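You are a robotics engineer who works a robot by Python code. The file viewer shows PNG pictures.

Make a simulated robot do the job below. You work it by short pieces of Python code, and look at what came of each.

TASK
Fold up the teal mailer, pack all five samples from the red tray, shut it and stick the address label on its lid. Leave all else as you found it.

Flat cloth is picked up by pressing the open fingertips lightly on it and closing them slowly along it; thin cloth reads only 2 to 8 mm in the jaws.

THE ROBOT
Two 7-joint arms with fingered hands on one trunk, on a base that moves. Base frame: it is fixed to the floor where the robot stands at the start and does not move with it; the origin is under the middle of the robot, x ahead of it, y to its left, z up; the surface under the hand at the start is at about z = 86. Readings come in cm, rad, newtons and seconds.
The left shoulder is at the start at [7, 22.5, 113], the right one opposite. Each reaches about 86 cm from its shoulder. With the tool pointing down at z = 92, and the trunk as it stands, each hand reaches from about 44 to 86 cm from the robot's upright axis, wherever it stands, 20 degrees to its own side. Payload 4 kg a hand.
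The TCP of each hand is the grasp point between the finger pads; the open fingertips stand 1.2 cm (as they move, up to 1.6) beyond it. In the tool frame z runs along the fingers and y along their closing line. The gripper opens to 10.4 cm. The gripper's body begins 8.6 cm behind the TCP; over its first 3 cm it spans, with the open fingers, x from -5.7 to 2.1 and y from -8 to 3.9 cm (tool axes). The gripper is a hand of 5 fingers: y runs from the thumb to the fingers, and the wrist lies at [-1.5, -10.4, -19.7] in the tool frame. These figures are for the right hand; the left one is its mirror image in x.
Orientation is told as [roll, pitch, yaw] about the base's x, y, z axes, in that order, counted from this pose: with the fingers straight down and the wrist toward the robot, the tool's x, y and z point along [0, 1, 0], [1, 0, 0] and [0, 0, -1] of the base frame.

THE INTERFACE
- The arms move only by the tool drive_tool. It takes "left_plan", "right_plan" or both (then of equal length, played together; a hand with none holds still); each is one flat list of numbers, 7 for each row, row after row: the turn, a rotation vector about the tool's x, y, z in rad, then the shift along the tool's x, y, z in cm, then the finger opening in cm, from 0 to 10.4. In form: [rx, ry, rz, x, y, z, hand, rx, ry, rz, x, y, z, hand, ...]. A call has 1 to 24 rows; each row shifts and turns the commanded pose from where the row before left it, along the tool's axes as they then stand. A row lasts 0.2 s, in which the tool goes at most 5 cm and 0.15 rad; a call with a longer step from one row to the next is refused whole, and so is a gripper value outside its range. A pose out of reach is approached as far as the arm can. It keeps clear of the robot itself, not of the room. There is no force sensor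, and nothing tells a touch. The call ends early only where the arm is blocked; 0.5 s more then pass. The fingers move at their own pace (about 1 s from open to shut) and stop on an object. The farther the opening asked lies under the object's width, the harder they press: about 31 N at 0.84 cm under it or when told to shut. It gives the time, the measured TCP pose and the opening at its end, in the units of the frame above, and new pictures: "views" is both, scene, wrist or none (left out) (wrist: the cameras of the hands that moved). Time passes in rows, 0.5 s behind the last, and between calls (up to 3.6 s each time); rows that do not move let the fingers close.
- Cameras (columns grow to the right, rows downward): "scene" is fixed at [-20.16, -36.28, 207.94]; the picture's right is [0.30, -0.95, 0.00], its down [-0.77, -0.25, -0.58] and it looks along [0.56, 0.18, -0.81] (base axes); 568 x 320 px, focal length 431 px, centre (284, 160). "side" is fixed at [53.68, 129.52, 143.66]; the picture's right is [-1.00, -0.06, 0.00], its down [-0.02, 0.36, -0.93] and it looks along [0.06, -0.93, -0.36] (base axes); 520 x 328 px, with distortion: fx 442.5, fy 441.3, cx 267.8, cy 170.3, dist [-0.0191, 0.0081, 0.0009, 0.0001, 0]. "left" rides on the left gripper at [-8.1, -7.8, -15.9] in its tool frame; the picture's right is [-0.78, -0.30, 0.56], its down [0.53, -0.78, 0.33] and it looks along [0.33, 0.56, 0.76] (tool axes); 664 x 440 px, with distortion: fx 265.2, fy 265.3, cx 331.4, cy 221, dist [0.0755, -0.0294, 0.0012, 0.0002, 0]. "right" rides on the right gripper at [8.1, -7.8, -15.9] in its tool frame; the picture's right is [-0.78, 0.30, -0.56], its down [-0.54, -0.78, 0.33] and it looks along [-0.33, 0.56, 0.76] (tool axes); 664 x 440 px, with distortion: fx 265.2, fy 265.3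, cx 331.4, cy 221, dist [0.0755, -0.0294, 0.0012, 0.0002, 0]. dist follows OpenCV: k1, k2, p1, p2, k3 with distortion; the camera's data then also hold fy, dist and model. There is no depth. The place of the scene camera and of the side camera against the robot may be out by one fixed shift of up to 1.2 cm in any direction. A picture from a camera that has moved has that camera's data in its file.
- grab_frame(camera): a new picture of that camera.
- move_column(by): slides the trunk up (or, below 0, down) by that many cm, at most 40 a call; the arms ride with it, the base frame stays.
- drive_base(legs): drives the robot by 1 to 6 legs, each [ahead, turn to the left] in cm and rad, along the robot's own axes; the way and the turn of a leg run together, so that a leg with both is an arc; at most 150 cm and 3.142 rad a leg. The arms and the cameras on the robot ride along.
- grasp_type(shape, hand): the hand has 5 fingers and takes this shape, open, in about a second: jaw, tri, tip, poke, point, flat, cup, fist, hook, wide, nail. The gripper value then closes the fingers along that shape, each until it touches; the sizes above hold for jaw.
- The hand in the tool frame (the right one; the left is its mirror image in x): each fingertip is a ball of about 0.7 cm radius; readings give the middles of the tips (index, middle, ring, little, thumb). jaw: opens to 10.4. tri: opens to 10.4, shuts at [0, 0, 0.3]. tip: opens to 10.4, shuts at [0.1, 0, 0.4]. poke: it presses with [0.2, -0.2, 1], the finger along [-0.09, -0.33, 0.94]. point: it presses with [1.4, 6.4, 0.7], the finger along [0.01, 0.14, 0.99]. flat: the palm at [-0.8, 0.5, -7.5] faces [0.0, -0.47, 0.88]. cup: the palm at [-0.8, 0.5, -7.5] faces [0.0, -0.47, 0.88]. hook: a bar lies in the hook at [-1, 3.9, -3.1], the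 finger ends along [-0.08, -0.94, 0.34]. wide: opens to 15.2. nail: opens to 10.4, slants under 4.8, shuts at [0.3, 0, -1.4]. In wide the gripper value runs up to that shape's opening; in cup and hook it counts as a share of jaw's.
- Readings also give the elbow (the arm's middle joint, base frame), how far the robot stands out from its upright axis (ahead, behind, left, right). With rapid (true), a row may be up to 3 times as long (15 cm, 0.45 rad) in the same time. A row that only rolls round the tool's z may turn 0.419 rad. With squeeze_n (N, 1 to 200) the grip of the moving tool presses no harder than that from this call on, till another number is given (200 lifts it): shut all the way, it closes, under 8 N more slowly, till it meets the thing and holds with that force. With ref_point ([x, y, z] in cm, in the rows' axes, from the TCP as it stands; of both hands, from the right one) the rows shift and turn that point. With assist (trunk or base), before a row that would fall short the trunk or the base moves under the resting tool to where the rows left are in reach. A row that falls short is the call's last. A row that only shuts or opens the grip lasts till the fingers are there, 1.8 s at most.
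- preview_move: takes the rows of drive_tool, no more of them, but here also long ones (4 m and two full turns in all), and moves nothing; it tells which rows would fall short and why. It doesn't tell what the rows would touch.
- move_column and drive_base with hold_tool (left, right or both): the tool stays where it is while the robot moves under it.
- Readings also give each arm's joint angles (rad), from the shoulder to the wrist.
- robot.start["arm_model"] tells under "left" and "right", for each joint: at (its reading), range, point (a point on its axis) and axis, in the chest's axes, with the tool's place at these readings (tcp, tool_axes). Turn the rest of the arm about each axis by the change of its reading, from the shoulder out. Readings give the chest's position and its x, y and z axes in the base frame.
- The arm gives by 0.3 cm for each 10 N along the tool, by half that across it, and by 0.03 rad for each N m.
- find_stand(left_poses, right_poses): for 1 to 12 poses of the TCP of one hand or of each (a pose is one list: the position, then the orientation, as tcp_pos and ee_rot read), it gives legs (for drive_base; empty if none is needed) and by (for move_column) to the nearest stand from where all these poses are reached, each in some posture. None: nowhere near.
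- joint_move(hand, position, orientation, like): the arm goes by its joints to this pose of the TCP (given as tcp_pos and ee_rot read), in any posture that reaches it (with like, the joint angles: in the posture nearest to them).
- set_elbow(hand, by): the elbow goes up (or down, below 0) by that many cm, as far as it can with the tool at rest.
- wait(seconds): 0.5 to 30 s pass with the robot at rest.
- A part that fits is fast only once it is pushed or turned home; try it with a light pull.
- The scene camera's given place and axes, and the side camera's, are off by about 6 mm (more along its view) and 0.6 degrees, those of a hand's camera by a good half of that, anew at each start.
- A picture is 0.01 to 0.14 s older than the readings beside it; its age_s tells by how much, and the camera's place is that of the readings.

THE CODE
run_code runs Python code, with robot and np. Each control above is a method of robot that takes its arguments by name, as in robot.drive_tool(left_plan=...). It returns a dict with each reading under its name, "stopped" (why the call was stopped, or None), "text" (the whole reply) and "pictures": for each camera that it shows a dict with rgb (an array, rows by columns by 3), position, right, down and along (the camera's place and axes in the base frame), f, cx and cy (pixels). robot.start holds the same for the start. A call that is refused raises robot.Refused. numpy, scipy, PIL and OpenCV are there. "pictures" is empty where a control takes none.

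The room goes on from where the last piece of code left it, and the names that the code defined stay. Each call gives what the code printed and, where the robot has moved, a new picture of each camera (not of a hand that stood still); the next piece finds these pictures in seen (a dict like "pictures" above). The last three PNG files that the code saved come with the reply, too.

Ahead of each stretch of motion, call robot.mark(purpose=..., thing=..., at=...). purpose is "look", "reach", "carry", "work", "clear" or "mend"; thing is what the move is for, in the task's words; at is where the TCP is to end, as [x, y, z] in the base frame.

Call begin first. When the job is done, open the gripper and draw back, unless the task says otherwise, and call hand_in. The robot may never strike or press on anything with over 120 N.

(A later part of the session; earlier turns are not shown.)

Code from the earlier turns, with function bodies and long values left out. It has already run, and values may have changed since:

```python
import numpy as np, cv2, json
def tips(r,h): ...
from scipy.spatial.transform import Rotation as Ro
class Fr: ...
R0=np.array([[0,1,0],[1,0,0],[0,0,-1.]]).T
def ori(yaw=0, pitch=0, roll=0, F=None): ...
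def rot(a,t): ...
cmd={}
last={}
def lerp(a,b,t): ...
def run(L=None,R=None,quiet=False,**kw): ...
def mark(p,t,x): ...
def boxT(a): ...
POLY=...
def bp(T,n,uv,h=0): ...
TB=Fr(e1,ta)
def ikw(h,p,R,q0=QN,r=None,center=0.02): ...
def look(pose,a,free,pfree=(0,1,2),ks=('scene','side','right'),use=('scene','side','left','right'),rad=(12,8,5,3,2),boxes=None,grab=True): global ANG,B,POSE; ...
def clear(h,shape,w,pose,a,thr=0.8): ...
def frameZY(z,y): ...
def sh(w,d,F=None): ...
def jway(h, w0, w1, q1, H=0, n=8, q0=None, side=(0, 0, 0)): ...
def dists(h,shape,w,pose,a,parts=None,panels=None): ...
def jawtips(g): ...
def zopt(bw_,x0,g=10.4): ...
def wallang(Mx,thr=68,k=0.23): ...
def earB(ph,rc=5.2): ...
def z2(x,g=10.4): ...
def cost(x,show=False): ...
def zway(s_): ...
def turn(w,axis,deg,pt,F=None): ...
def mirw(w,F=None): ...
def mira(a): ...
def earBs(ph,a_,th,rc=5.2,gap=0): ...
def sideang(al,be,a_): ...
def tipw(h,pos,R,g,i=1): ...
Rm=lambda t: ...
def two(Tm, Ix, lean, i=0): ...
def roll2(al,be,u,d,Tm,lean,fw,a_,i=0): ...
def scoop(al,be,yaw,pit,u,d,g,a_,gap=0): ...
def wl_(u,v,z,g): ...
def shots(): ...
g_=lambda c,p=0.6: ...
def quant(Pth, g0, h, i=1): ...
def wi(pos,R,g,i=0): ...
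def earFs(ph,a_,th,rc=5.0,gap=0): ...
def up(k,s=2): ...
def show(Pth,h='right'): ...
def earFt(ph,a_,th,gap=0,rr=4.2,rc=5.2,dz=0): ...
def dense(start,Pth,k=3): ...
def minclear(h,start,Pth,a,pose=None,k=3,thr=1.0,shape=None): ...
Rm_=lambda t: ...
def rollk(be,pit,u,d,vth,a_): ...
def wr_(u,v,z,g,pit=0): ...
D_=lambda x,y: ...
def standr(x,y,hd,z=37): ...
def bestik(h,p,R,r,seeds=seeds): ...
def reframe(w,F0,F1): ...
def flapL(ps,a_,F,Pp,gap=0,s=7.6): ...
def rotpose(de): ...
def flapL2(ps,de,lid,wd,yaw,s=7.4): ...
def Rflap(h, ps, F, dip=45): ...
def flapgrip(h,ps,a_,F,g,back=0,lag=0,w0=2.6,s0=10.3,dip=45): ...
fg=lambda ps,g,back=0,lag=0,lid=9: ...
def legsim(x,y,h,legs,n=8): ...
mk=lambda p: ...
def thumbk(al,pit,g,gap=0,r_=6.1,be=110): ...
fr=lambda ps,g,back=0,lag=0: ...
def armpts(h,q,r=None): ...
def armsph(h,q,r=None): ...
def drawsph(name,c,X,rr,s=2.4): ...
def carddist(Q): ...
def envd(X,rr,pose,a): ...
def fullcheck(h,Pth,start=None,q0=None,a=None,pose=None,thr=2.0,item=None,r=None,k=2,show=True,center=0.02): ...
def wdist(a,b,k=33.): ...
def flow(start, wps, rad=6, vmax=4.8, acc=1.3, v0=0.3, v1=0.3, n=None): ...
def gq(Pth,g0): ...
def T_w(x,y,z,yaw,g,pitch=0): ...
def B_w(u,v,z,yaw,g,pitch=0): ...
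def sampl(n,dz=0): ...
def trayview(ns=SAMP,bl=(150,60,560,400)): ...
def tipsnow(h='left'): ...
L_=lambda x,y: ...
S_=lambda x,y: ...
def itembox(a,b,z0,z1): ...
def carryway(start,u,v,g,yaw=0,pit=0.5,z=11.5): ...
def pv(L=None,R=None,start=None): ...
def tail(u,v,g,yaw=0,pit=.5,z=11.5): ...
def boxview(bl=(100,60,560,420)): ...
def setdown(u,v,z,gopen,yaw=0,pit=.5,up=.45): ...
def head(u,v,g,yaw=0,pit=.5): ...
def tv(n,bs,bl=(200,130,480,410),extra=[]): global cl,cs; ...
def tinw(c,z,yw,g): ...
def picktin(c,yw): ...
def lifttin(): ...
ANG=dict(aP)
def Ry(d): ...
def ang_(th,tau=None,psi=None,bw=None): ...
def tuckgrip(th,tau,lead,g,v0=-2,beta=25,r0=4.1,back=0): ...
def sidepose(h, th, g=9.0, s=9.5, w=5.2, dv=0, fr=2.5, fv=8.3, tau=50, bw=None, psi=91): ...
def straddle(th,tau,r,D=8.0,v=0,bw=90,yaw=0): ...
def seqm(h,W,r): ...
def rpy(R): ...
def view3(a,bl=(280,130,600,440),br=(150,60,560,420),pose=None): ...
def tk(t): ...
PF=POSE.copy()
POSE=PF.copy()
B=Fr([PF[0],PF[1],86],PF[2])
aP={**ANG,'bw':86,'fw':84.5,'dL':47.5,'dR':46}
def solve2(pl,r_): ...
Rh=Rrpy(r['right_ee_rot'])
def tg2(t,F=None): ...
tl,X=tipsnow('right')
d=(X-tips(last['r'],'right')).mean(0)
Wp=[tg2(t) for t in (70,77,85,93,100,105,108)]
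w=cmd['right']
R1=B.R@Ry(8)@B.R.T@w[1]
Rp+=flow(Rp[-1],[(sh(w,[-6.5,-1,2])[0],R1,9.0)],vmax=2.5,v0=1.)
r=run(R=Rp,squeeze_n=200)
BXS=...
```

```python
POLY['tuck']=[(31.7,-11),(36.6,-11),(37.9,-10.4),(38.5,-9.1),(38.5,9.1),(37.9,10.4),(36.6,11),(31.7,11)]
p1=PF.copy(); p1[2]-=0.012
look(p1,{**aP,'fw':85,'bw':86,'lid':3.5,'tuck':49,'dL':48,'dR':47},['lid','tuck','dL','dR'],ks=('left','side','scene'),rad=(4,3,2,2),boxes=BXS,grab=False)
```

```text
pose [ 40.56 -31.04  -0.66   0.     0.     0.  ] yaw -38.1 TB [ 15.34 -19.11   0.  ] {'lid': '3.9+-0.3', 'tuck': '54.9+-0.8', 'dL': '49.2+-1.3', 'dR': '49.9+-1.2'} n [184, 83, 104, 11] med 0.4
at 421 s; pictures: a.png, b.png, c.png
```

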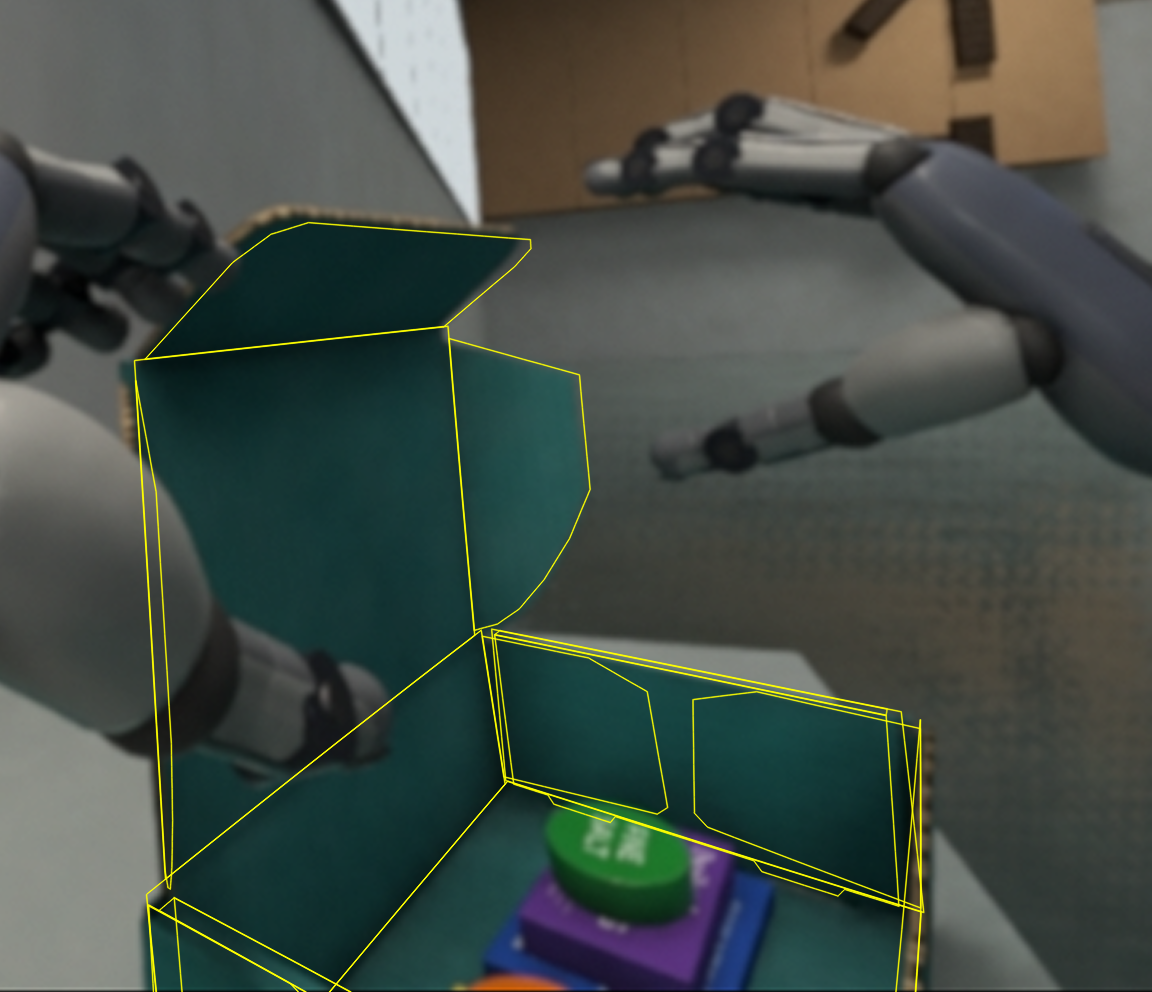

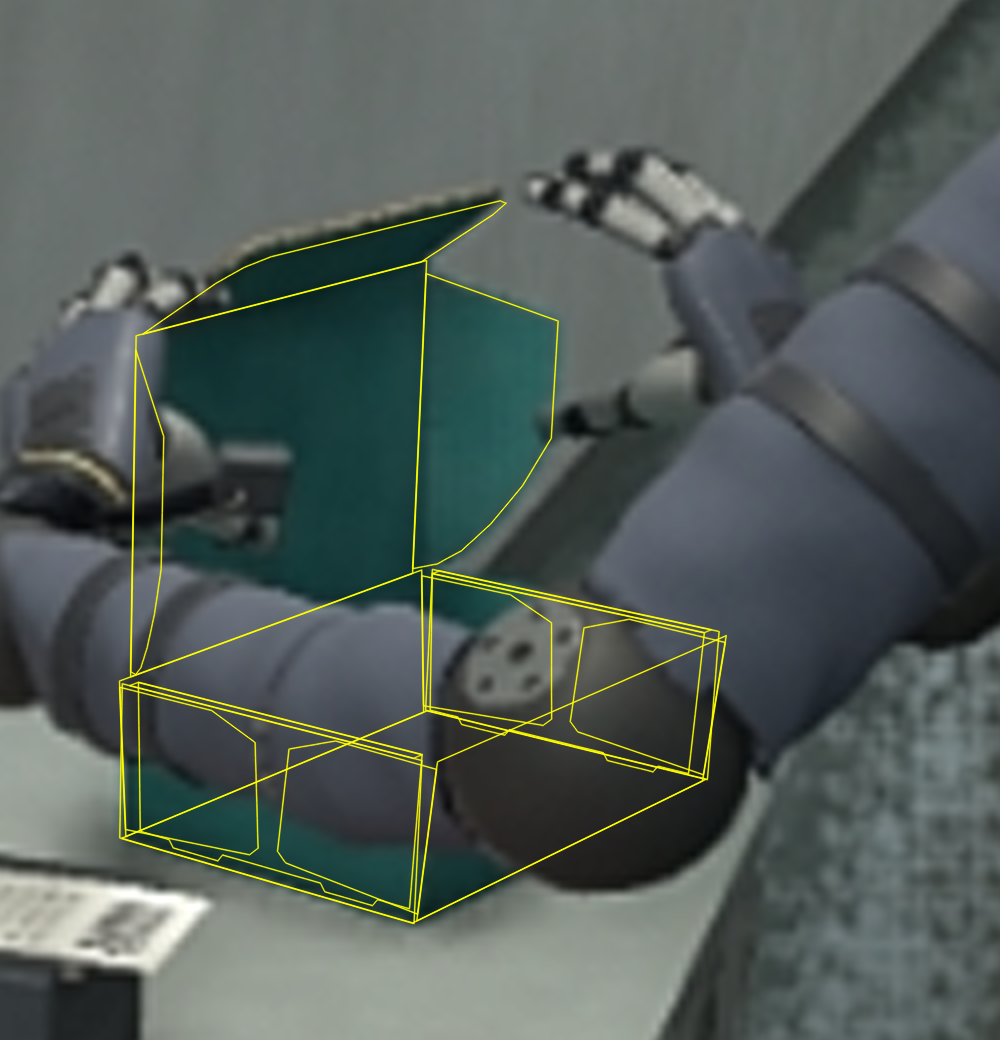

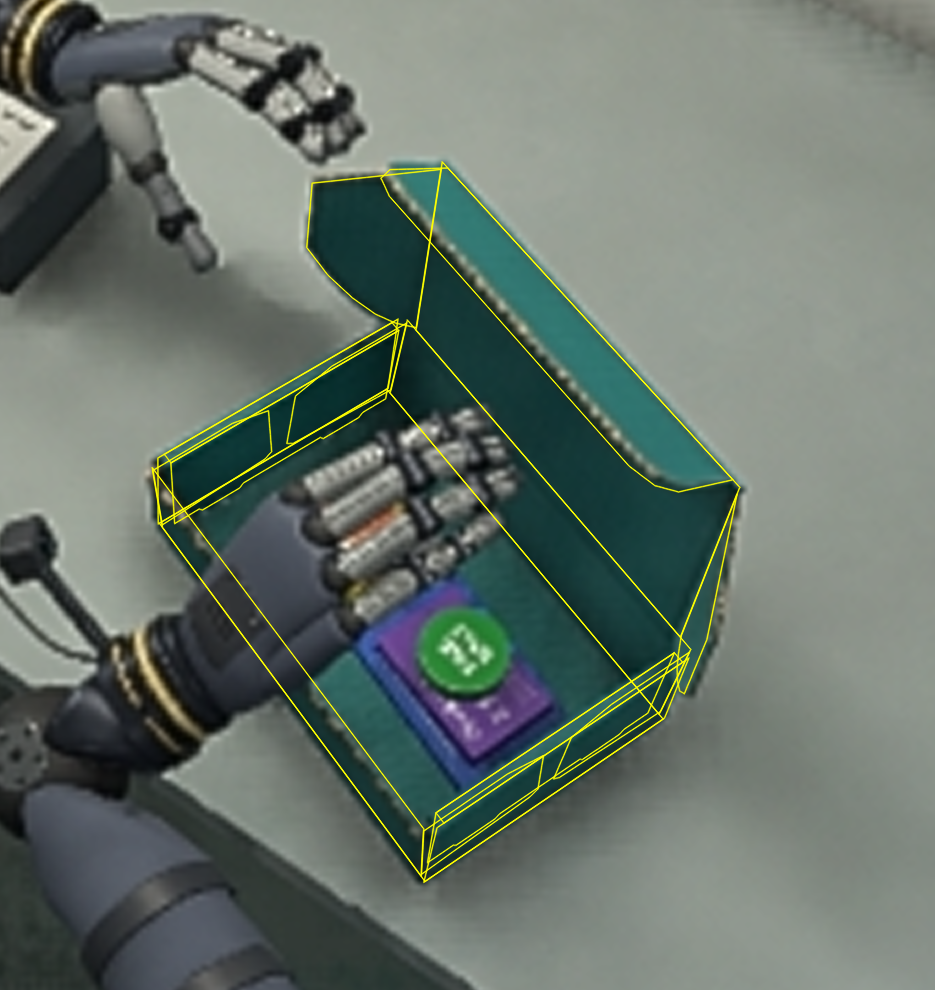

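```python
PF=POSE.copy(); B=Fr([PF[0],PF[1],86],PF[2]); aP={**ANG,'tuck':50,'lid':3.4,'dL':48.5,'dR':47.5}; TH0=180-aP['bw']-aP['lid']; print(TH0,B.l(np.array(last['r']['chest position'])))
SP_=dict(s=9.5,fr=2.7,fv=7.6)
wl,a_=sidepose('left',TH0,w=5.6,**SP_); wr,_=sidepose('right',TH0,w=5.6,**SP_); print(wl[2],(B.R.T@wl[1]).round(2).T)
for p in ('idx','mid','ring','lit','th','thB'): print(p,{k:round(v,2) for k,v in dists('left','jaw',wl,PF,a_,parts=[p],panels=['tuck','lid','dL']).items()})
wl=(wl[0],wl[1],9.8); wr=(wr[0],wr[1],9.8)
def keepth(w,h,g):   # new opening, the thumb keeps its place
    m=[-1,1,1] if h=='left' else 1; return (w[0]+w[1]@((jawtips(w[2])[4]-jawtips(g)[4])*m),w[1],g)
wl=keepth(sidepose('left',TH0,w=5.6,**SP_)[0],'left',9.8); wr=keepth(sidepose('right',TH0,w=5.6,**SP_)[0],'right',9.8)
preL=sh(wl,[3.2,4.6,0]); preR=sh(wr,[3.2,-4.6,0])
print(clear('left','jaw',preL,PF,aP,3),clear('right','jaw',preR,PF,aP,3)); print(B.l(cmd['left'][0]),B.l(preL[0]))
sL=cmd['left']; sR=cmd['right']; m1=lerp(sR,preR,.3); m2=lerp(sR,preR,.75)
Rp=flow(sR,[(B.w([-5,-12,24]),m1[1],9.8),(B.w([-2.5,-21,23]),m2[1],9.8),sh(preR,[-1,-4.5,0]),preR],rad=[5,7,4],vmax=4.5)
Lp=flow(sL,[sh(preL,[-1,3,0]),preL],rad=3,vmax=2,n=len(Rp))
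Lp=[(p,R,9.8) for p,R,g in Lp]; Rp=[(p,R,9.8) for p,R,g in Rp]
ql=fullcheck('left',Lp,thr=3); qr=fullcheck('right',Rp,thr=3)
ths=(80,70,60,50,42); SL=[sidepose('left',th,w=4.8,**SP_) for th in ths]; SR=[sidepose('right',th,w=4.8,**SP_) for th in ths]
fullcheck('left',[w for w,a in SL],start=wl,q0=ql,a=[a for w,a in SL],k=1,thr=4); fullcheck('right',[w for w,a in SR],start=wr,q0=qr,a=[a for w,a in SR],k=1,thr=4)
print(pv(Lp,Rp),pv(Lp+[wl]+[w for w,a in SL],Rp+[wr]+[w for w,a in SR]))
```

```text
90.6 [-51.35   0.96  45.72]
9.329224048414257 [[ 0.9   0.   -0.43]
 [ 0.38 -0.43  0.81]
 [-0.19 -0.9  -0.39]]
idx {'tuck': -0.21, 'lid': 2.5, 'dL': 3.96}
mid {'tuck': 0.23, 'lid': 1.11, 'dL': 3.39}
ring {'tuck': 0.88, 'lid': 0.89, 'dL': 2.9}
lit {'tuck': 2.13, 'lid': 2.13, 'dL': 2.71}
th {'tuck': 7.46, 'lid': 4.81, 'dL': 0.05}
thB {'tuck': 7.68, 'lid': 6.61, 'dL': 4.74}
{'lid': 'idx 2.5', 'tuck': 'idx 2.4', 'dL': 'th 1.6'} {'lid': 'idx 2.5', 'tuck': 'idx 2.4', 'dR': 'th 1.5'}
[ 0.53 16.04 21.78] [ 8.59 14.68 21.95]
left rows 18 ikerr 0.00 margin (np.float64(0.32), 17.0) maxdq/row 0.19 q [ 1.11  0.24 -1.24  0.35 -0.17  1.59  1.67] elbow [ 9. 20. 32.] {'dL': (1.6, 'th', 17.0), 'tuck': (2.4, 'idx', 16.0), 'lid': (2.5, 'idx', 17.0)}
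right rows 18 ikerr 42.07 margin (np.float64(0.0), 8.0) maxdq/row 0.71 q [ 1.76  0.76 -2.57  1.23 -2.   -1.5   3.  ] elbow [-12. -50.  49.] {'dR': (1.5, 'th', 17.0), 'lid': (2.5, 'idx', 17.0), 'tuck': (2.4, 'idx', 17.0)}
left rows 5 ikerr 0.00 margin (np.float64(0.71), 4.0) maxdq/row 0.19 q [ 0.76  0.57 -1.16  1.19 -0.33  1.3   0.71] elbow [ 3. 32. 25.] {'lid': (1.1, 'ring', 4.0), 'tuck': (-0.3, 'idx', 0.0), 'dL': (0.0, 'th', 0.0), 'sL': (1.9, 'th', 4.0), 'bL': (1.9, 'th', 4.0), 'iL': (1.9, 'th', 4.0), 'disp': (0.9, 'cam', 4.0)}
right rows 5 ikerr 30.23 margin (np.float64(0.0), 0.0) maxdq/row 0.09 q [ 1.49  0.82 -2.57  1.42 -2.38 -1.45  3.  ] elbow [-13. -51.  42.] {'lid': (1.1, 'ring', 4.0), 'tuck': (-0.3, 'idx', 0.0), 'dR': (0.0, 'th', 2.0), 'sR': (1.9, 'th', 4.0), 'bR': (1.9, 'th', 4.0), 'iR': (1.9, 'th', 4.0)}
t: row 10, 11, 12, 13, 14, 15, 16 (row 10: joint 7 at its end (1 is at the shoulder); short by 1.5 cm and 0.14 rad; another posture of the arm r t: row 10, 11, 12, 13, 14, 15, 16, 17, 18, 19, 20, 21, 22, 23, 24 (row 10: joint 7 at its end (1 is at the shoulder); short by 1.5 cm and 0.14 r
at 421 s; pictures: scene, side
```

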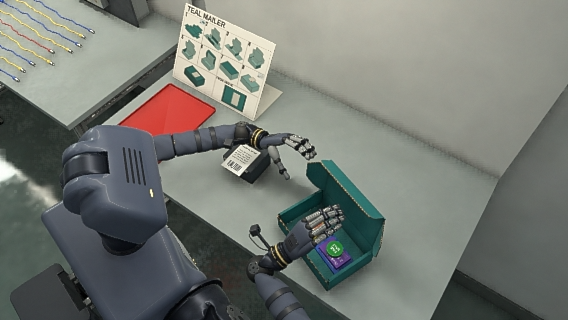

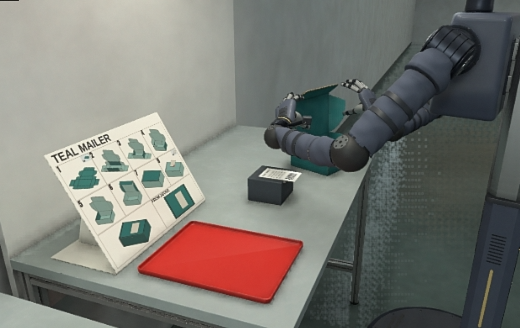

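```python
def side2(h,th,w=5.0,s=10.2,fr=2.7,fv=6.4,ay=0,g=9.8,tau=50,psi=91,bw=None,dv=0):
    sg=1 if h=='left' else -1; m=[-sg,1,1]; a=ang_(th,tau,psi,bw); T=boxT(a); k='dL' if h=='left' else 'dR'
    Tc=bp(T,k,(15.7+s,sg*(11.48+w)),-.92); Fc=bp(T,'tuck',(31.7+fr,sg*fv),-.82)
    y=Fc-Tc; y/=np.linalg.norm(y); z=np.array([0,-sg,0.]); z-=y*(z@y); R=rot(y,np.radians(sg*ay))@frameZY(z,y)
    return (B.w(Tc-R@(jawtips(g)[4]*m)+[0,sg*dv,0]),B.R@R,g),a
for ay in (0,12):
    wl,a_=side2('left',TH0,w=5.6,ay=ay,g=10.0); print(ay,(B.R.T@wl[1]).round(2).T.tolist(),[ (p,round(min(dists('left','jaw',wl,PF,a_,parts=[p],panels=['tuck','lid','dL']).values()),2)) for p in ('idx','mid','ring','lit','th','idxP','midP')])
ays=dict(zip((TH0,80,70,60,50,42),(12,9,5,0,-3,-5)))
wl=side2('left',TH0,w=5.6,ay=12,g=10)[0]; wr=side2('right',TH0,w=5.6,ay=12,g=10)[0]
preL=sh(wl,[3.2,4.6,0]); preR=sh(wr,[3.2,-4.6,0]); print(clear('left','jaw',preL,PF,aP,3),clear('right','jaw',preR,PF,aP,3))
farR=sh(preR,[-3,-5,0]); qR=ikw('right',farR[0],farR[1],q0=[1,.7,-1.5,1.2,0,1.2,1.5])[0]; print(qR.round(2))
wps=jway('right',sR,farR,qR,n=6); print(np.array([B.l(w[0]) for w in wps]).round(0).tolist())
Rp=[(p,R,10.) for p,R,g in flow(sR,wps+[preR],rad=4,vmax=4.5)]; Lp=[(p,R,10.) for p,R,g in flow(sL,[sh(preL,[-1,2.5,0]),preL],rad=3,vmax=2,n=len(Rp))]
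ql=fullcheck('left',Lp,thr=3); qr=fullcheck('right',Rp,thr=3,center=0)
SL=[side2('left',th,w=4.8,ay=ays[th],g=10) for th in ths]; SR=[side2('right',th,w=4.8,ay=ays[th],g=10) for th in ths]
fullcheck('left',[w for w,a in SL],start=wl,q0=ql,a=[a for w,a in SL],k=1,thr=4); fullcheck('right',[w for w,a in SR],start=wr,q0=qR,a=[a for w,a in SR],k=1,thr=4)
print(pv(Lp,Rp),pv(Lp+[wl]+[w for w,a in SL],Rp+[wr]+[w for w,a in SR]))
```

```text
0 [[0.89, 0.0, -0.46], [0.38, -0.54, 0.75], [-0.25, -0.84, -0.48]] [('idx', 0.32), ('mid', 0.7), ('ring', 1.34), ('lit', 2.68), ('th', 0.05), ('idxP', 2.09), ('midP', 3.28)]
12 [[0.92, 0.17, -0.35], [0.38, -0.54, 0.75], [-0.06, -0.82, -0.57]] [('idx', 0.26), ('mid', 0.82), ('ring', 1.61), ('lit', 2.86), ('th', 0.05), ('idxP', 1.63), ('midP', 3.01)]
{'lid': 'idx 2.5', 'tuck': 'idx 2.3', 'dL': 'th 1.6'} {'lid': 'idx 2.5', 'tuck': 'idx 2.3', 'dR': 'th 1.5'}
[ 0.93  1.12 -1.28  1.26 -0.01  1.14  1.53]
[[4.0, -1.0, 17.0], [8.0, -2.0, 9.0], [9.0, -5.0, 4.0], [8.0, -9.0, 5.0], [7.0, -13.0, 11.0], [6.0, -19.0, 22.0]]
left rows 21 ikerr 0.00 margin (np.float64(0.85), 18.0) maxdq/row 0.19 q [ 1.1   0.49 -1.28  0.89 -0.27  1.15  1.69] elbow [ 9. 28. 33.] {'dL': (1.6, 'th', 20.0), 'tuck': (1.8, 'idx', 10.5), 'lid': (2.3, 'idx', 16.5)}
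right rows 21 ikerr 0.00 margin (np.float64(0.29), -0.5) maxdq/row 0.43 q [ 0.63  0.84 -0.61  1.21 -0.57  1.15  1.86] elbow [-21. -50.  28.] {'tuck': (1.6, 'ring', 3.0), 'lid': (-1.2, 'palm', 11.5), 'fw': (1.1, 'cam', 9.0), 'bw': (1.0, 'idx', 11.0), 'sR': (-1.2, 'thB', 11.5), 'bR': (-1.1, 'thB', 11.5), 'iR': (-1.1, 'thB', 11.0), 'base': (0.3, 'th', 11.0), 'table': (0.5, 'th', 10.5), 'dR': (-2.0, 'palm', 11.0)}
left rows 5 ikerr 0.00 margin (np.float64(0.84), 4.0) maxdq/row 0.15 q [ 0.81  0.61 -1.18  1.32 -0.45  1.17  0.91] elbow [ 4. 33. 27.] {'lid': (1.7, 'ring', 4.0), 'tuck': (0.4, 'idx', 0.0), 'dL': (0.0, 'th', 0.0), 'sL': (2.4, 'th', 4.0), 'bL': (2.3, 'th', 4.0), 'iL': (2.4, 'th', 4.0)}
right rows 5 ikerr 0.00 margin (np.float64(0.91), 4.0) maxdq/row 0.16 q [ 0.57  1.03 -1.04  1.54 -0.25  1.1   0.74] elbow [-26. -53.  31.] {'lid': (1.7, 'ring', 4.0), 'tuck': (0.4, 'idx', 0.0), 'dR': (0.0, 'th', 1.0), 'sR': (2.4, 'th', 4.0), 'bR': (2.3, 'th', 4.0), 'iR': (2.4, 'th', 4.0)}
OK OK
at 421 s; pictures: scene, side
```

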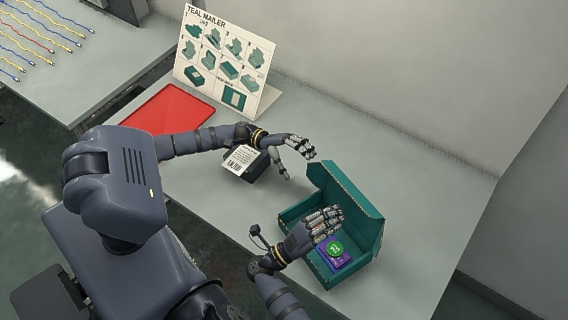

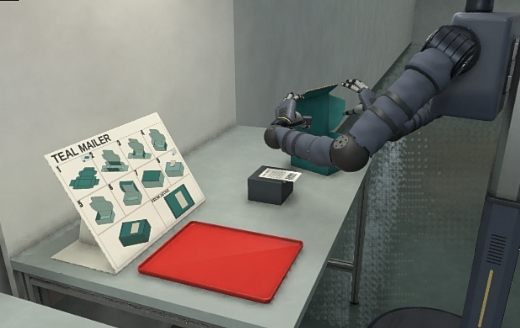

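```python
def bw_(u,v,z,yaw,pit,rol=0,g=10.): return (B.w([u,v,z]),ori(yaw,pit,rol,B),g)
print(Ro.from_matrix(B.R.T@preR[1]@R0.T).as_euler('ZYX',degrees=True).round(0),Ro.from_matrix(B.R.T@sR[1]@R0.T).as_euler('ZYX',degrees=True).round(0),B.l(preR[0]))
for y1,p1_,y2,p2_ in ((15,-55,55,-45),(15,-45,55,-35),(20,-50,50,-50),(10,-40,50,-25)):
    Rp=[(p,R,10.) for p,R,g in flow(sR,[bw_(-5.5,-11,24,y1,p1_),bw_(-3,-21,23,y2,p2_),sh(preR,[-1.5,-5,0]),preR],rad=[5,7,4],vmax=4.6)]
    Lp=[(p,R,10.) for p,R,g in flow(sL,[sh(preL,[-1,2.8,0]),preL],rad=3,vmax=2,n=len(Rp))]
    print((y1,p1_,y2,p2_),len(Rp),pv(Lp,Rp),pv(R=Rp+[wr]+[w for w,a in SR])); fullcheck('right',Rp,thr=3,center=0.003)
```

```text
[ 55. -48.  31.] [-20. -82.  12.] [  8.59 -13.99  22.4 ]
(15, -55, 55, -45) 18 OK OK
right rows 18 ikerr 31.70 margin (np.float64(0.0), 9.5) maxdq/row 0.87 q [-1.15  2.57 -0.15  1.32 -1.71 -1.57  3.  ] elbow [ -9. -47.  55.] {'lid': (2.4, 'idx', 16.0), 'tuck': (2.2, 'idx', 16.0), 'dR': (1.5, 'th', 17.0)}
(15, -45, 55, -35) 19 t: row 7, 8, 13, 14, 15, 16, 17 (row 7: joint 4 at its end (1 is at the shoulder); short by 0.8 cm and 0.07 rad; another posture of the arm reac t: row 4, 5, 7, 8, 9, 10, 11, 12, 13 (row 4: joint 4 at its end (1 is at the shoulder); short by 0.8 cm and 0.07 rad; another posture of the arm
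right rows 19 ikerr 31.70 margin (np.float64(0.0), 5.5) maxdq/row 1.17 q [-1.15  2.57 -0.15  1.32 -1.71 -1.57  3.  ] elbow [ -9. -47.  55.] {'lid': (2.4, 'idx', 17.0), 'tuck': (2.2, 'idx', 17.0), 'dR': (1.5, 'th', 18.0)}
(20, -50, 50, -50) 18 OK OK
right rows 18 ikerr 31.70 margin (np.float64(0.0), 9.5) maxdq/row 0.90 q [-1.15  2.57 -0.15  1.32 -1.71 -1.57  3.  ] elbow [ -9. -47.  55.] {'lid': (2.4, 'idx', 16.0), 'tuck': (2.2, 'idx', 16.0), 'dR': (1.5, 'th', 17.0)}
(10, -40, 50, -25) 20 t: row 7, 8, 9, 10, 11, 12, 17, 18 (row 7: joint 4 at its end (1 is at the shoulder); short by 1.2 cm and 0.105 rad; another posture of the arm  t: row 4, 5, 6, 7 (row 4: joint 4 at its end (1 is at the shoulder); short by 2.7 cm and 0.244 rad; another posture of the arm reaches the last 
right rows 20 ikerr 5.64 margin (np.float64(0.0), 5.5) maxdq/row 0.36 q [ 0.71  0.89 -0.79  1.21 -0.42  1.11  1.78] elbow [-21. -51.  30.] {'lid': (2.4, 'idx', 18.0), 'tuck': (2.2, 'idx', 18.0), 'dR': (1.5, 'th', 19.0)}
at 421 s; pictures: scene, side
```

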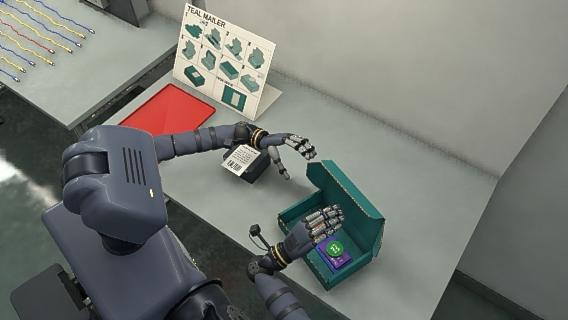

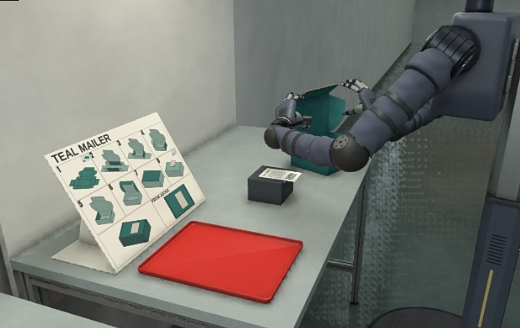

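```python
for z1,y1,p1_,z2,y2,p2_ in ((18,5,-45,17,40,-30),(18,0,-40,17,35,-22),(17,10,-45,16,45,-35),(19,-5,-45,18,25,-25),(18,5,-50,17,35,-35)):
    Rp=[(p,R,10.) for p,R,g in flow(sR,[bw_(-3.5,-9,z1,y1,p1_),bw_(-3.5,-20,z2,y2,p2_),sh(preR,[-1.5,-5.5,-1]),preR],rad=[5,7,4],vmax=4.6)]
    Lp=[(p,R,10.) for p,R,g in flow(sL,[sh(preL,[-1,2.8,0]),preL],rad=3,vmax=2,n=len(Rp))]
    print((z1,y1,p1_,z2,y2,p2_),len(Rp),pv(Lp,Rp),pv(R=Rp+[wr]+[w for w,a in SR])); fullcheck('right',Rp,thr=2.2,center=0.003)
```

```text
(18, 5, -45, 17, 40, -30) 20 OK OK
right rows 20 ikerr 0.00 margin (np.float64(0.11), 7.0) maxdq/row 0.38 q [ 0.71  0.89 -0.79  1.21 -0.42  1.11  1.78] elbow [-21. -51.  30.] {'dR': (0.4, 'mid', 12.5), 'lid': (2.1, 'idx', 17.5), 'tuck': (2.1, 'idx', 18.0)}
(18, 0, -40, 17, 35, -22) 21 OK OK
right rows 21 ikerr 0.00 margin (np.float64(0.07), 8.0) maxdq/row 2.83 q [ 0.5   0.55 -0.06  1.21  2.05 -1.39 -1.05] elbow [-19. -44.  22.] {'dR': (-0.1, 'idx', 13.0), 'lid': (2.1, 'idx', 18.5), 'tuck': (2.1, 'idx', 19.0)}
(17, 10, -45, 16, 45, -35) 19 OK OK
right rows 19 ikerr 0.00 margin (np.float64(0.16), 7.0) maxdq/row 0.58 q [ 0.67  0.87 -0.71  1.21 -0.49  1.12  1.82] elbow [-21. -51.  29.] {'dR': (0.1, 'mid', 12.0), 'lid': (2.1, 'idx', 16.5), 'tuck': (2.1, 'idx', 17.0)}
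(19, -5, -45, 18, 25, -25) 21 OK OK
right rows 21 ikerr 0.00 margin (np.float64(0.05), 7.5) maxdq/row 0.57 q [ 0.79  0.94 -0.95  1.21 -0.29  1.08  1.71] elbow [-21. -52.  32.] {'dR': (0.4, 'idx', 12.0), 'lid': (2.1, 'idx', 18.5), 'tuck': (2.1, 'idx', 19.0)}
(18, 5, -50, 17, 35, -35) 19 OK OK
right rows 19 ikerr 49.65 margin (np.float64(0.0), 10.5) maxdq/row 2.45 q [ 1.98  0.85 -2.57  1.5  -2.05 -1.18  3.  ] elbow [-15. -52.  53.] {'dR': (0.6, 'idx', 11.5), 'lid': (2.1, 'idx', 16.5), 'tuck': (2.1, 'idx', 17.0)}
at 421 s; pictures: scene, side
```

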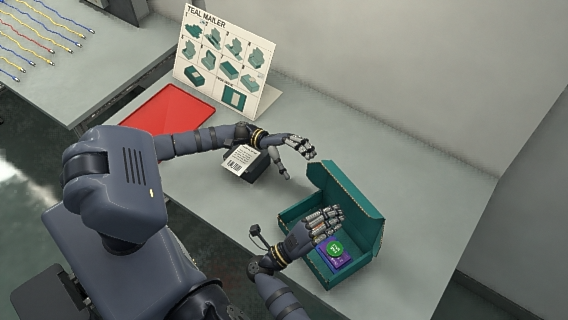

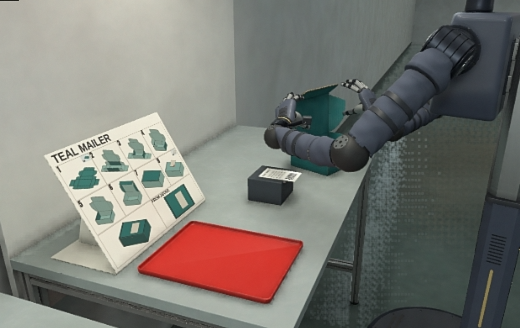

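```python
Rp=[(p,R,10.) for p,R,g in flow(sR,[bw_(-3.5,-10,17.5,5,-45),bw_(-3.5,-24,16.5,42,-30),sh(preR,[-1.2,-7,-1]),preR],rad=[5,7,5],vmax=4.6)]
Lp=[(p,R,10.) for p,R,g in flow(sL,[sh(preL,[-1,3.2,0]),preL],rad=3,vmax=2,n=len(Rp))]
fullcheck('right',Rp,thr=3,center=0.003); fullcheck('left',Lp,thr=3); s=pv(Lp,Rp); print(s,min(min(float(v.split()[-1]) for v in clear('right','jaw',w,PF,aP,9).values()) for w in dense(sR,Rp,3)))
if s=='OK' and min(min(float(v.split()[-1]) for v in clear('right','jaw',w,PF,aP,9).values()) for w in dense(sR,Rp,3))>1.3:
    mark('reach','dust flaps of the teal mailer',preR[0]); r=run(Lp,Rp); print(TB.l(np.array(r['right_elbow'])),TB.l(np.array(r['left_elbow'])))
    view3(aP,bl=(240,110,600,440),br=(64,110,424,440))
```

```text
right rows 20 ikerr 32.13 margin (np.float64(0.0), 11.0) maxdq/row 1.20 q [-1.15  2.57 -0.15  1.32 -1.71 -1.57  3.  ] elbow [ -9. -47.  55.] {'dR': (1.5, 'th', 19.0), 'lid': (2.2, 'idx', 17.5), 'tuck': (2.2, 'idx', 18.0)}
left rows 20 ikerr 0.00 margin (np.float64(0.84), 15.0) maxdq/row 0.19 q [ 1.1   0.49 -1.28  0.89 -0.27  1.15  1.69] elbow [ 9. 28. 33.] {'dL': (1.6, 'th', 19.0), 'tuck': (2.1, 'idx', 7.5), 'lid': (2.3, 'idx', 15.5)}
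OK 1.5
t 426.3
left tcp(B) [ 8.5  13.99 22.51] err [-0.09 -0.    0.11] rot err [-0. -0. -0.] w 9.78 q [ 0.96  0.42 -0.92  0.88 -0.62  1.22  1.83]
   tips(B) [[10.0, 10.61, 26.59], [11.62, 10.79, 26.19], [13.33, 11.3, 25.78], [14.67, 13.21, 26.17], [6.34, 16.88, 18.09]]
right tcp(B) [  8.58 -14.01  22.39] err [-0.01 -0.02 -0.01] rot err [-0.  0.  0.] w 9.67 q [ 0.61  0.82 -0.55  1.21 -0.62  1.17  1.89]
   tips(B) [[10.19, -10.54, 26.66], [11.76, -10.72, 26.03], [13.27, -11.34, 25.63], [14.87, -13.16, 26.1], [6.31, -17.0, 18.04]]
[-21.14 -49.55  27.61] [ 7.52 26.54 29.26]
at 426 s; pictures: scene, right, left, side, a.png, b.png, c.png
```

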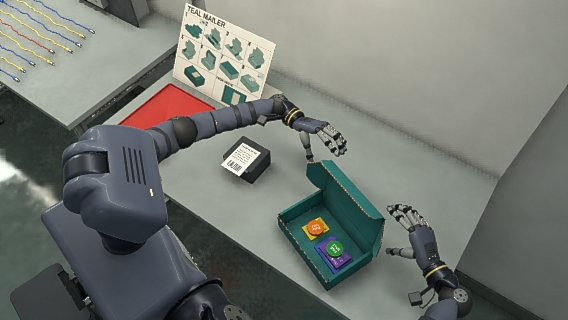

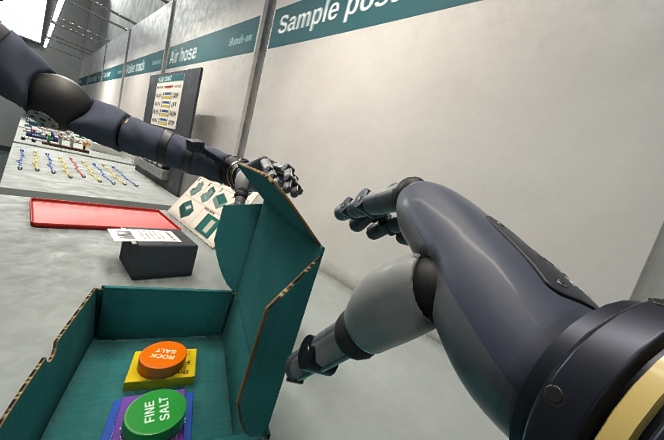

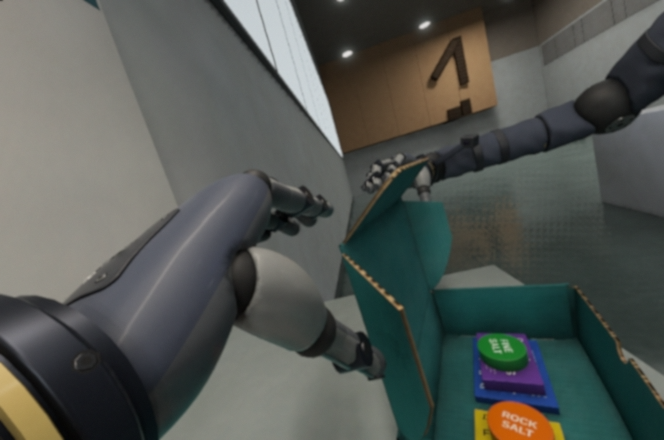

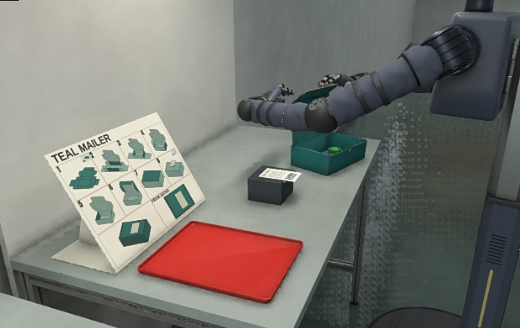

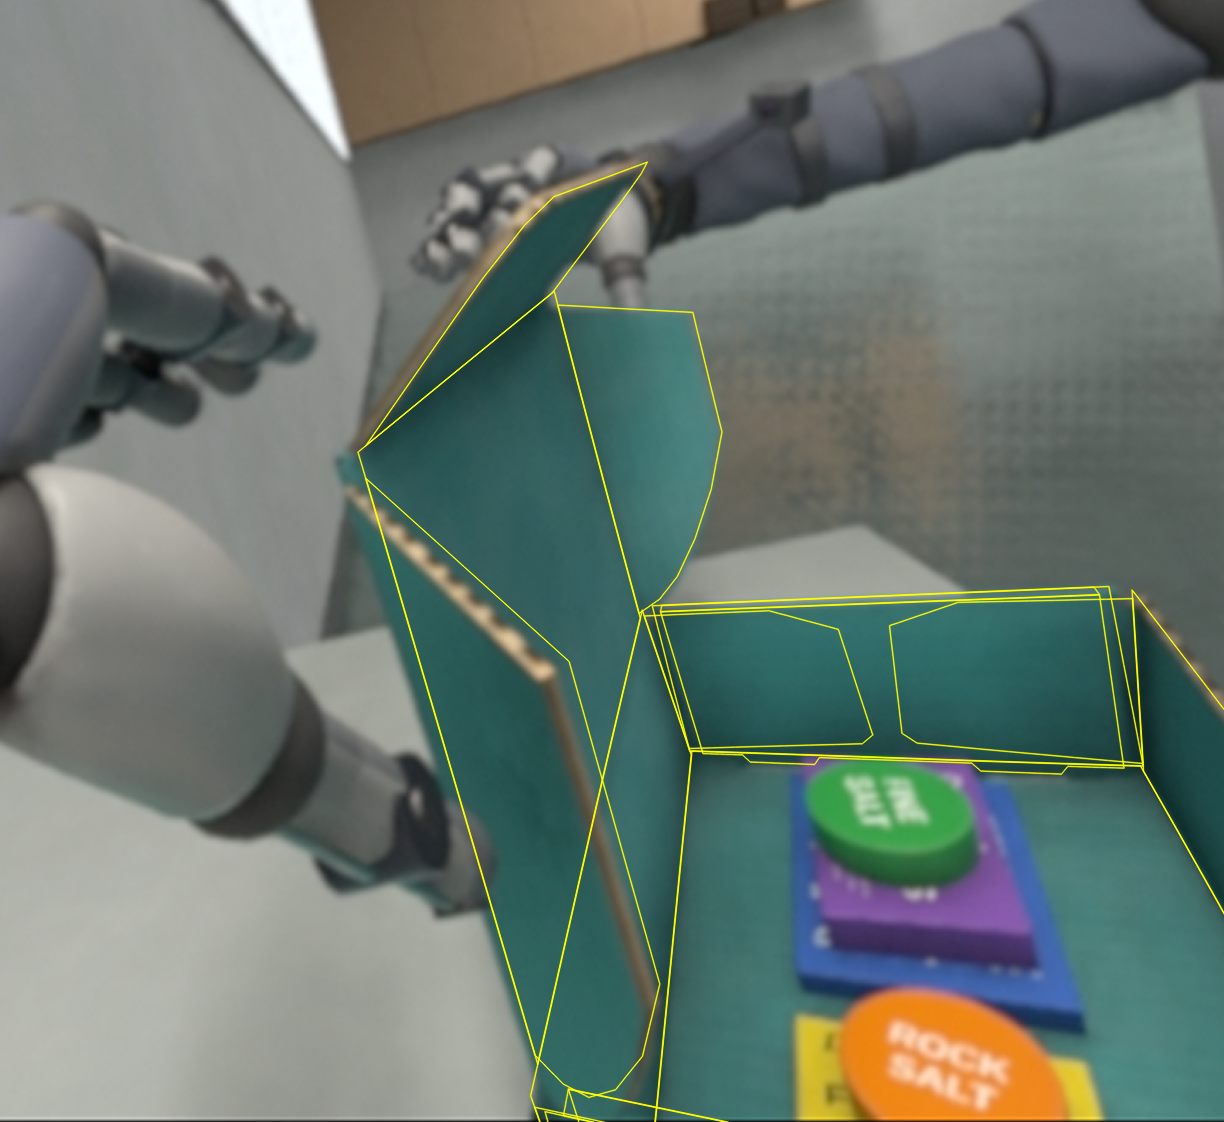

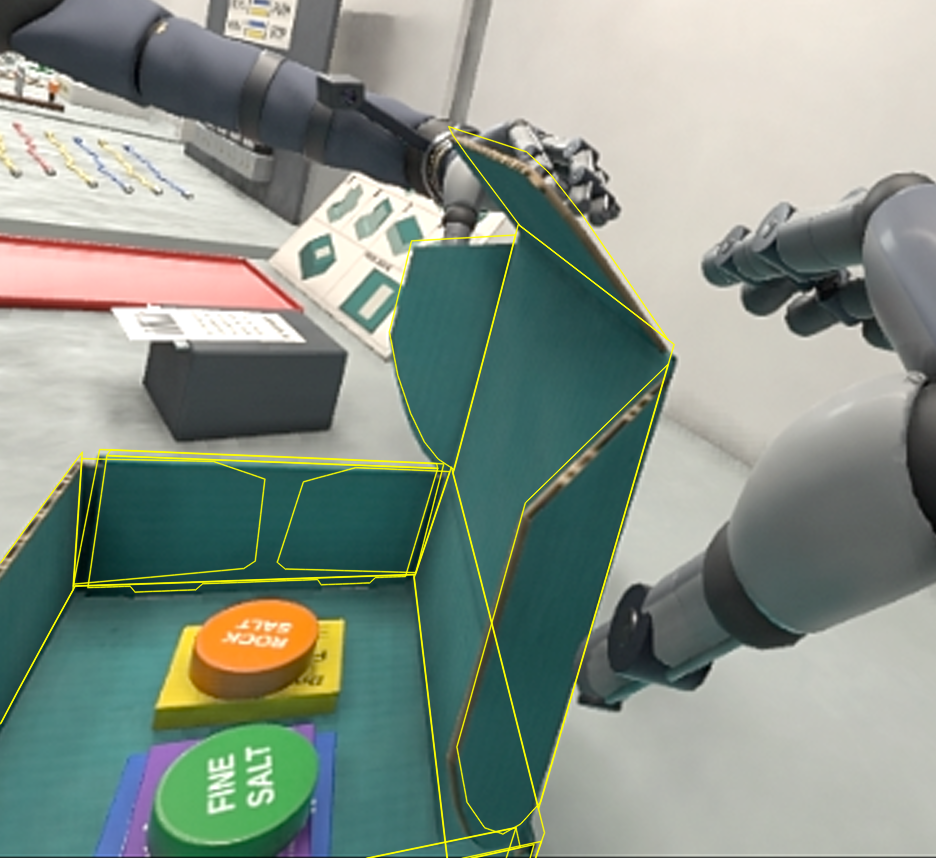

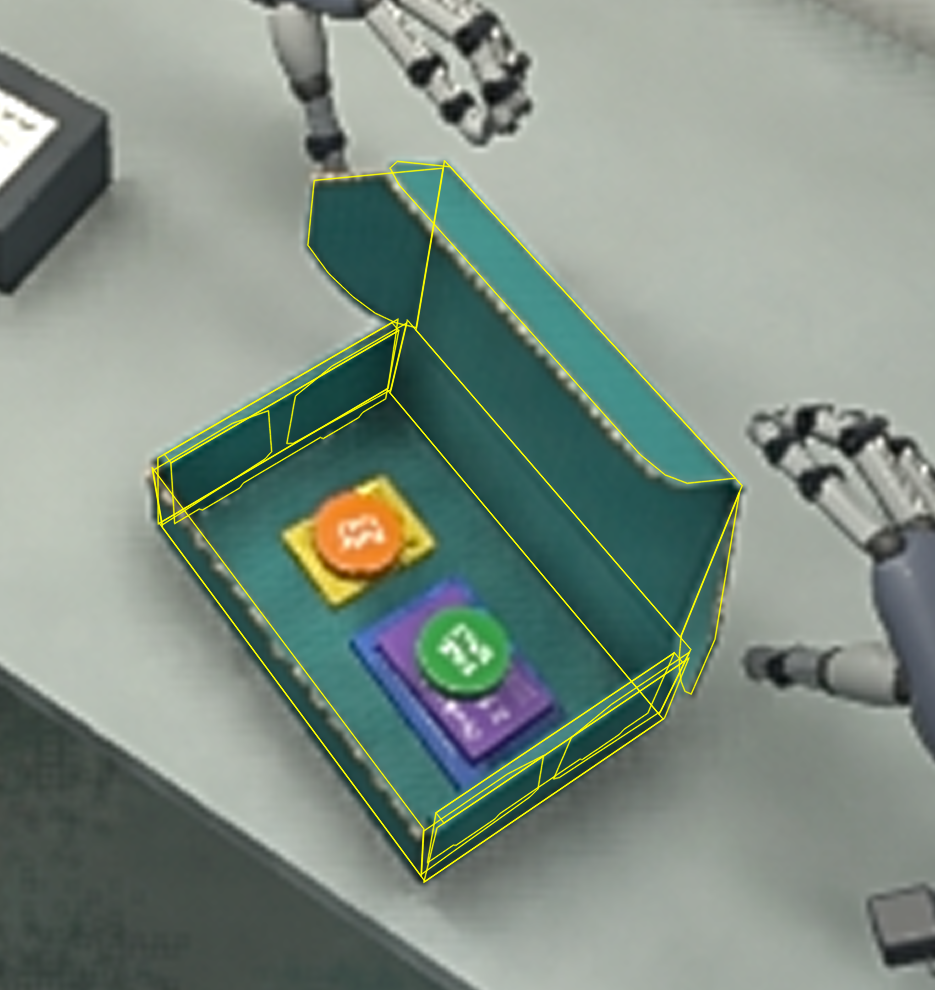

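```python
gl=sh(preL,[-2.95,-4.85,0]); gr=sh(preR,[-3.05,4.85,0]); mark('work','dust flaps of the teal mailer',gr[0])
Lp=flow(cmd['left'],[sh(preL,[-.9,-1.9,0]),gl],rad=1.5,vmax=.9,acc=.5,v0=.3,v1=.1); Rp=flow(cmd['right'],[sh(preR,[-.9,1.9,0]),gr],rad=1.5,vmax=.9,acc=.5,v0=.3,v1=.1,n=len(Lp))
r=run(Lp,Rp)
view3(ang_(86,50,90),bl=(240,110,600,440),br=(64,110,424,440))
```

```text
t 428.4
left tcp(B) [ 5.68  9.11 22.28] err [ 0.04 -0.03 -0.12] rot err [ 0.   -0.   -0.01] w 9.77 q [ 0.88  0.45 -0.94  1.14 -0.65  1.03  1.89]
   tips(B) [[7.17, 5.72, 26.36], [8.78, 5.89, 25.96], [10.5, 6.4, 25.56], [11.84, 8.31, 25.95], [3.47, 12.04, 17.85]]
right tcp(B) [ 5.52 -9.21 22.36] err [-0.02 -0.07 -0.04] rot err [-0. -0.  0.] w 9.42 q [ 0.51  0.82 -0.54  1.43 -0.66  1.    1.94]
   tips(B) [[7.12, -5.75, 26.63], [8.7, -5.93, 26.0], [10.2, -6.55, 25.61], [11.8, -8.37, 26.09], [3.25, -12.4, 17.94]]
at 430 s; pictures: scene, right, left, side, a.png, b.png, c.png
```

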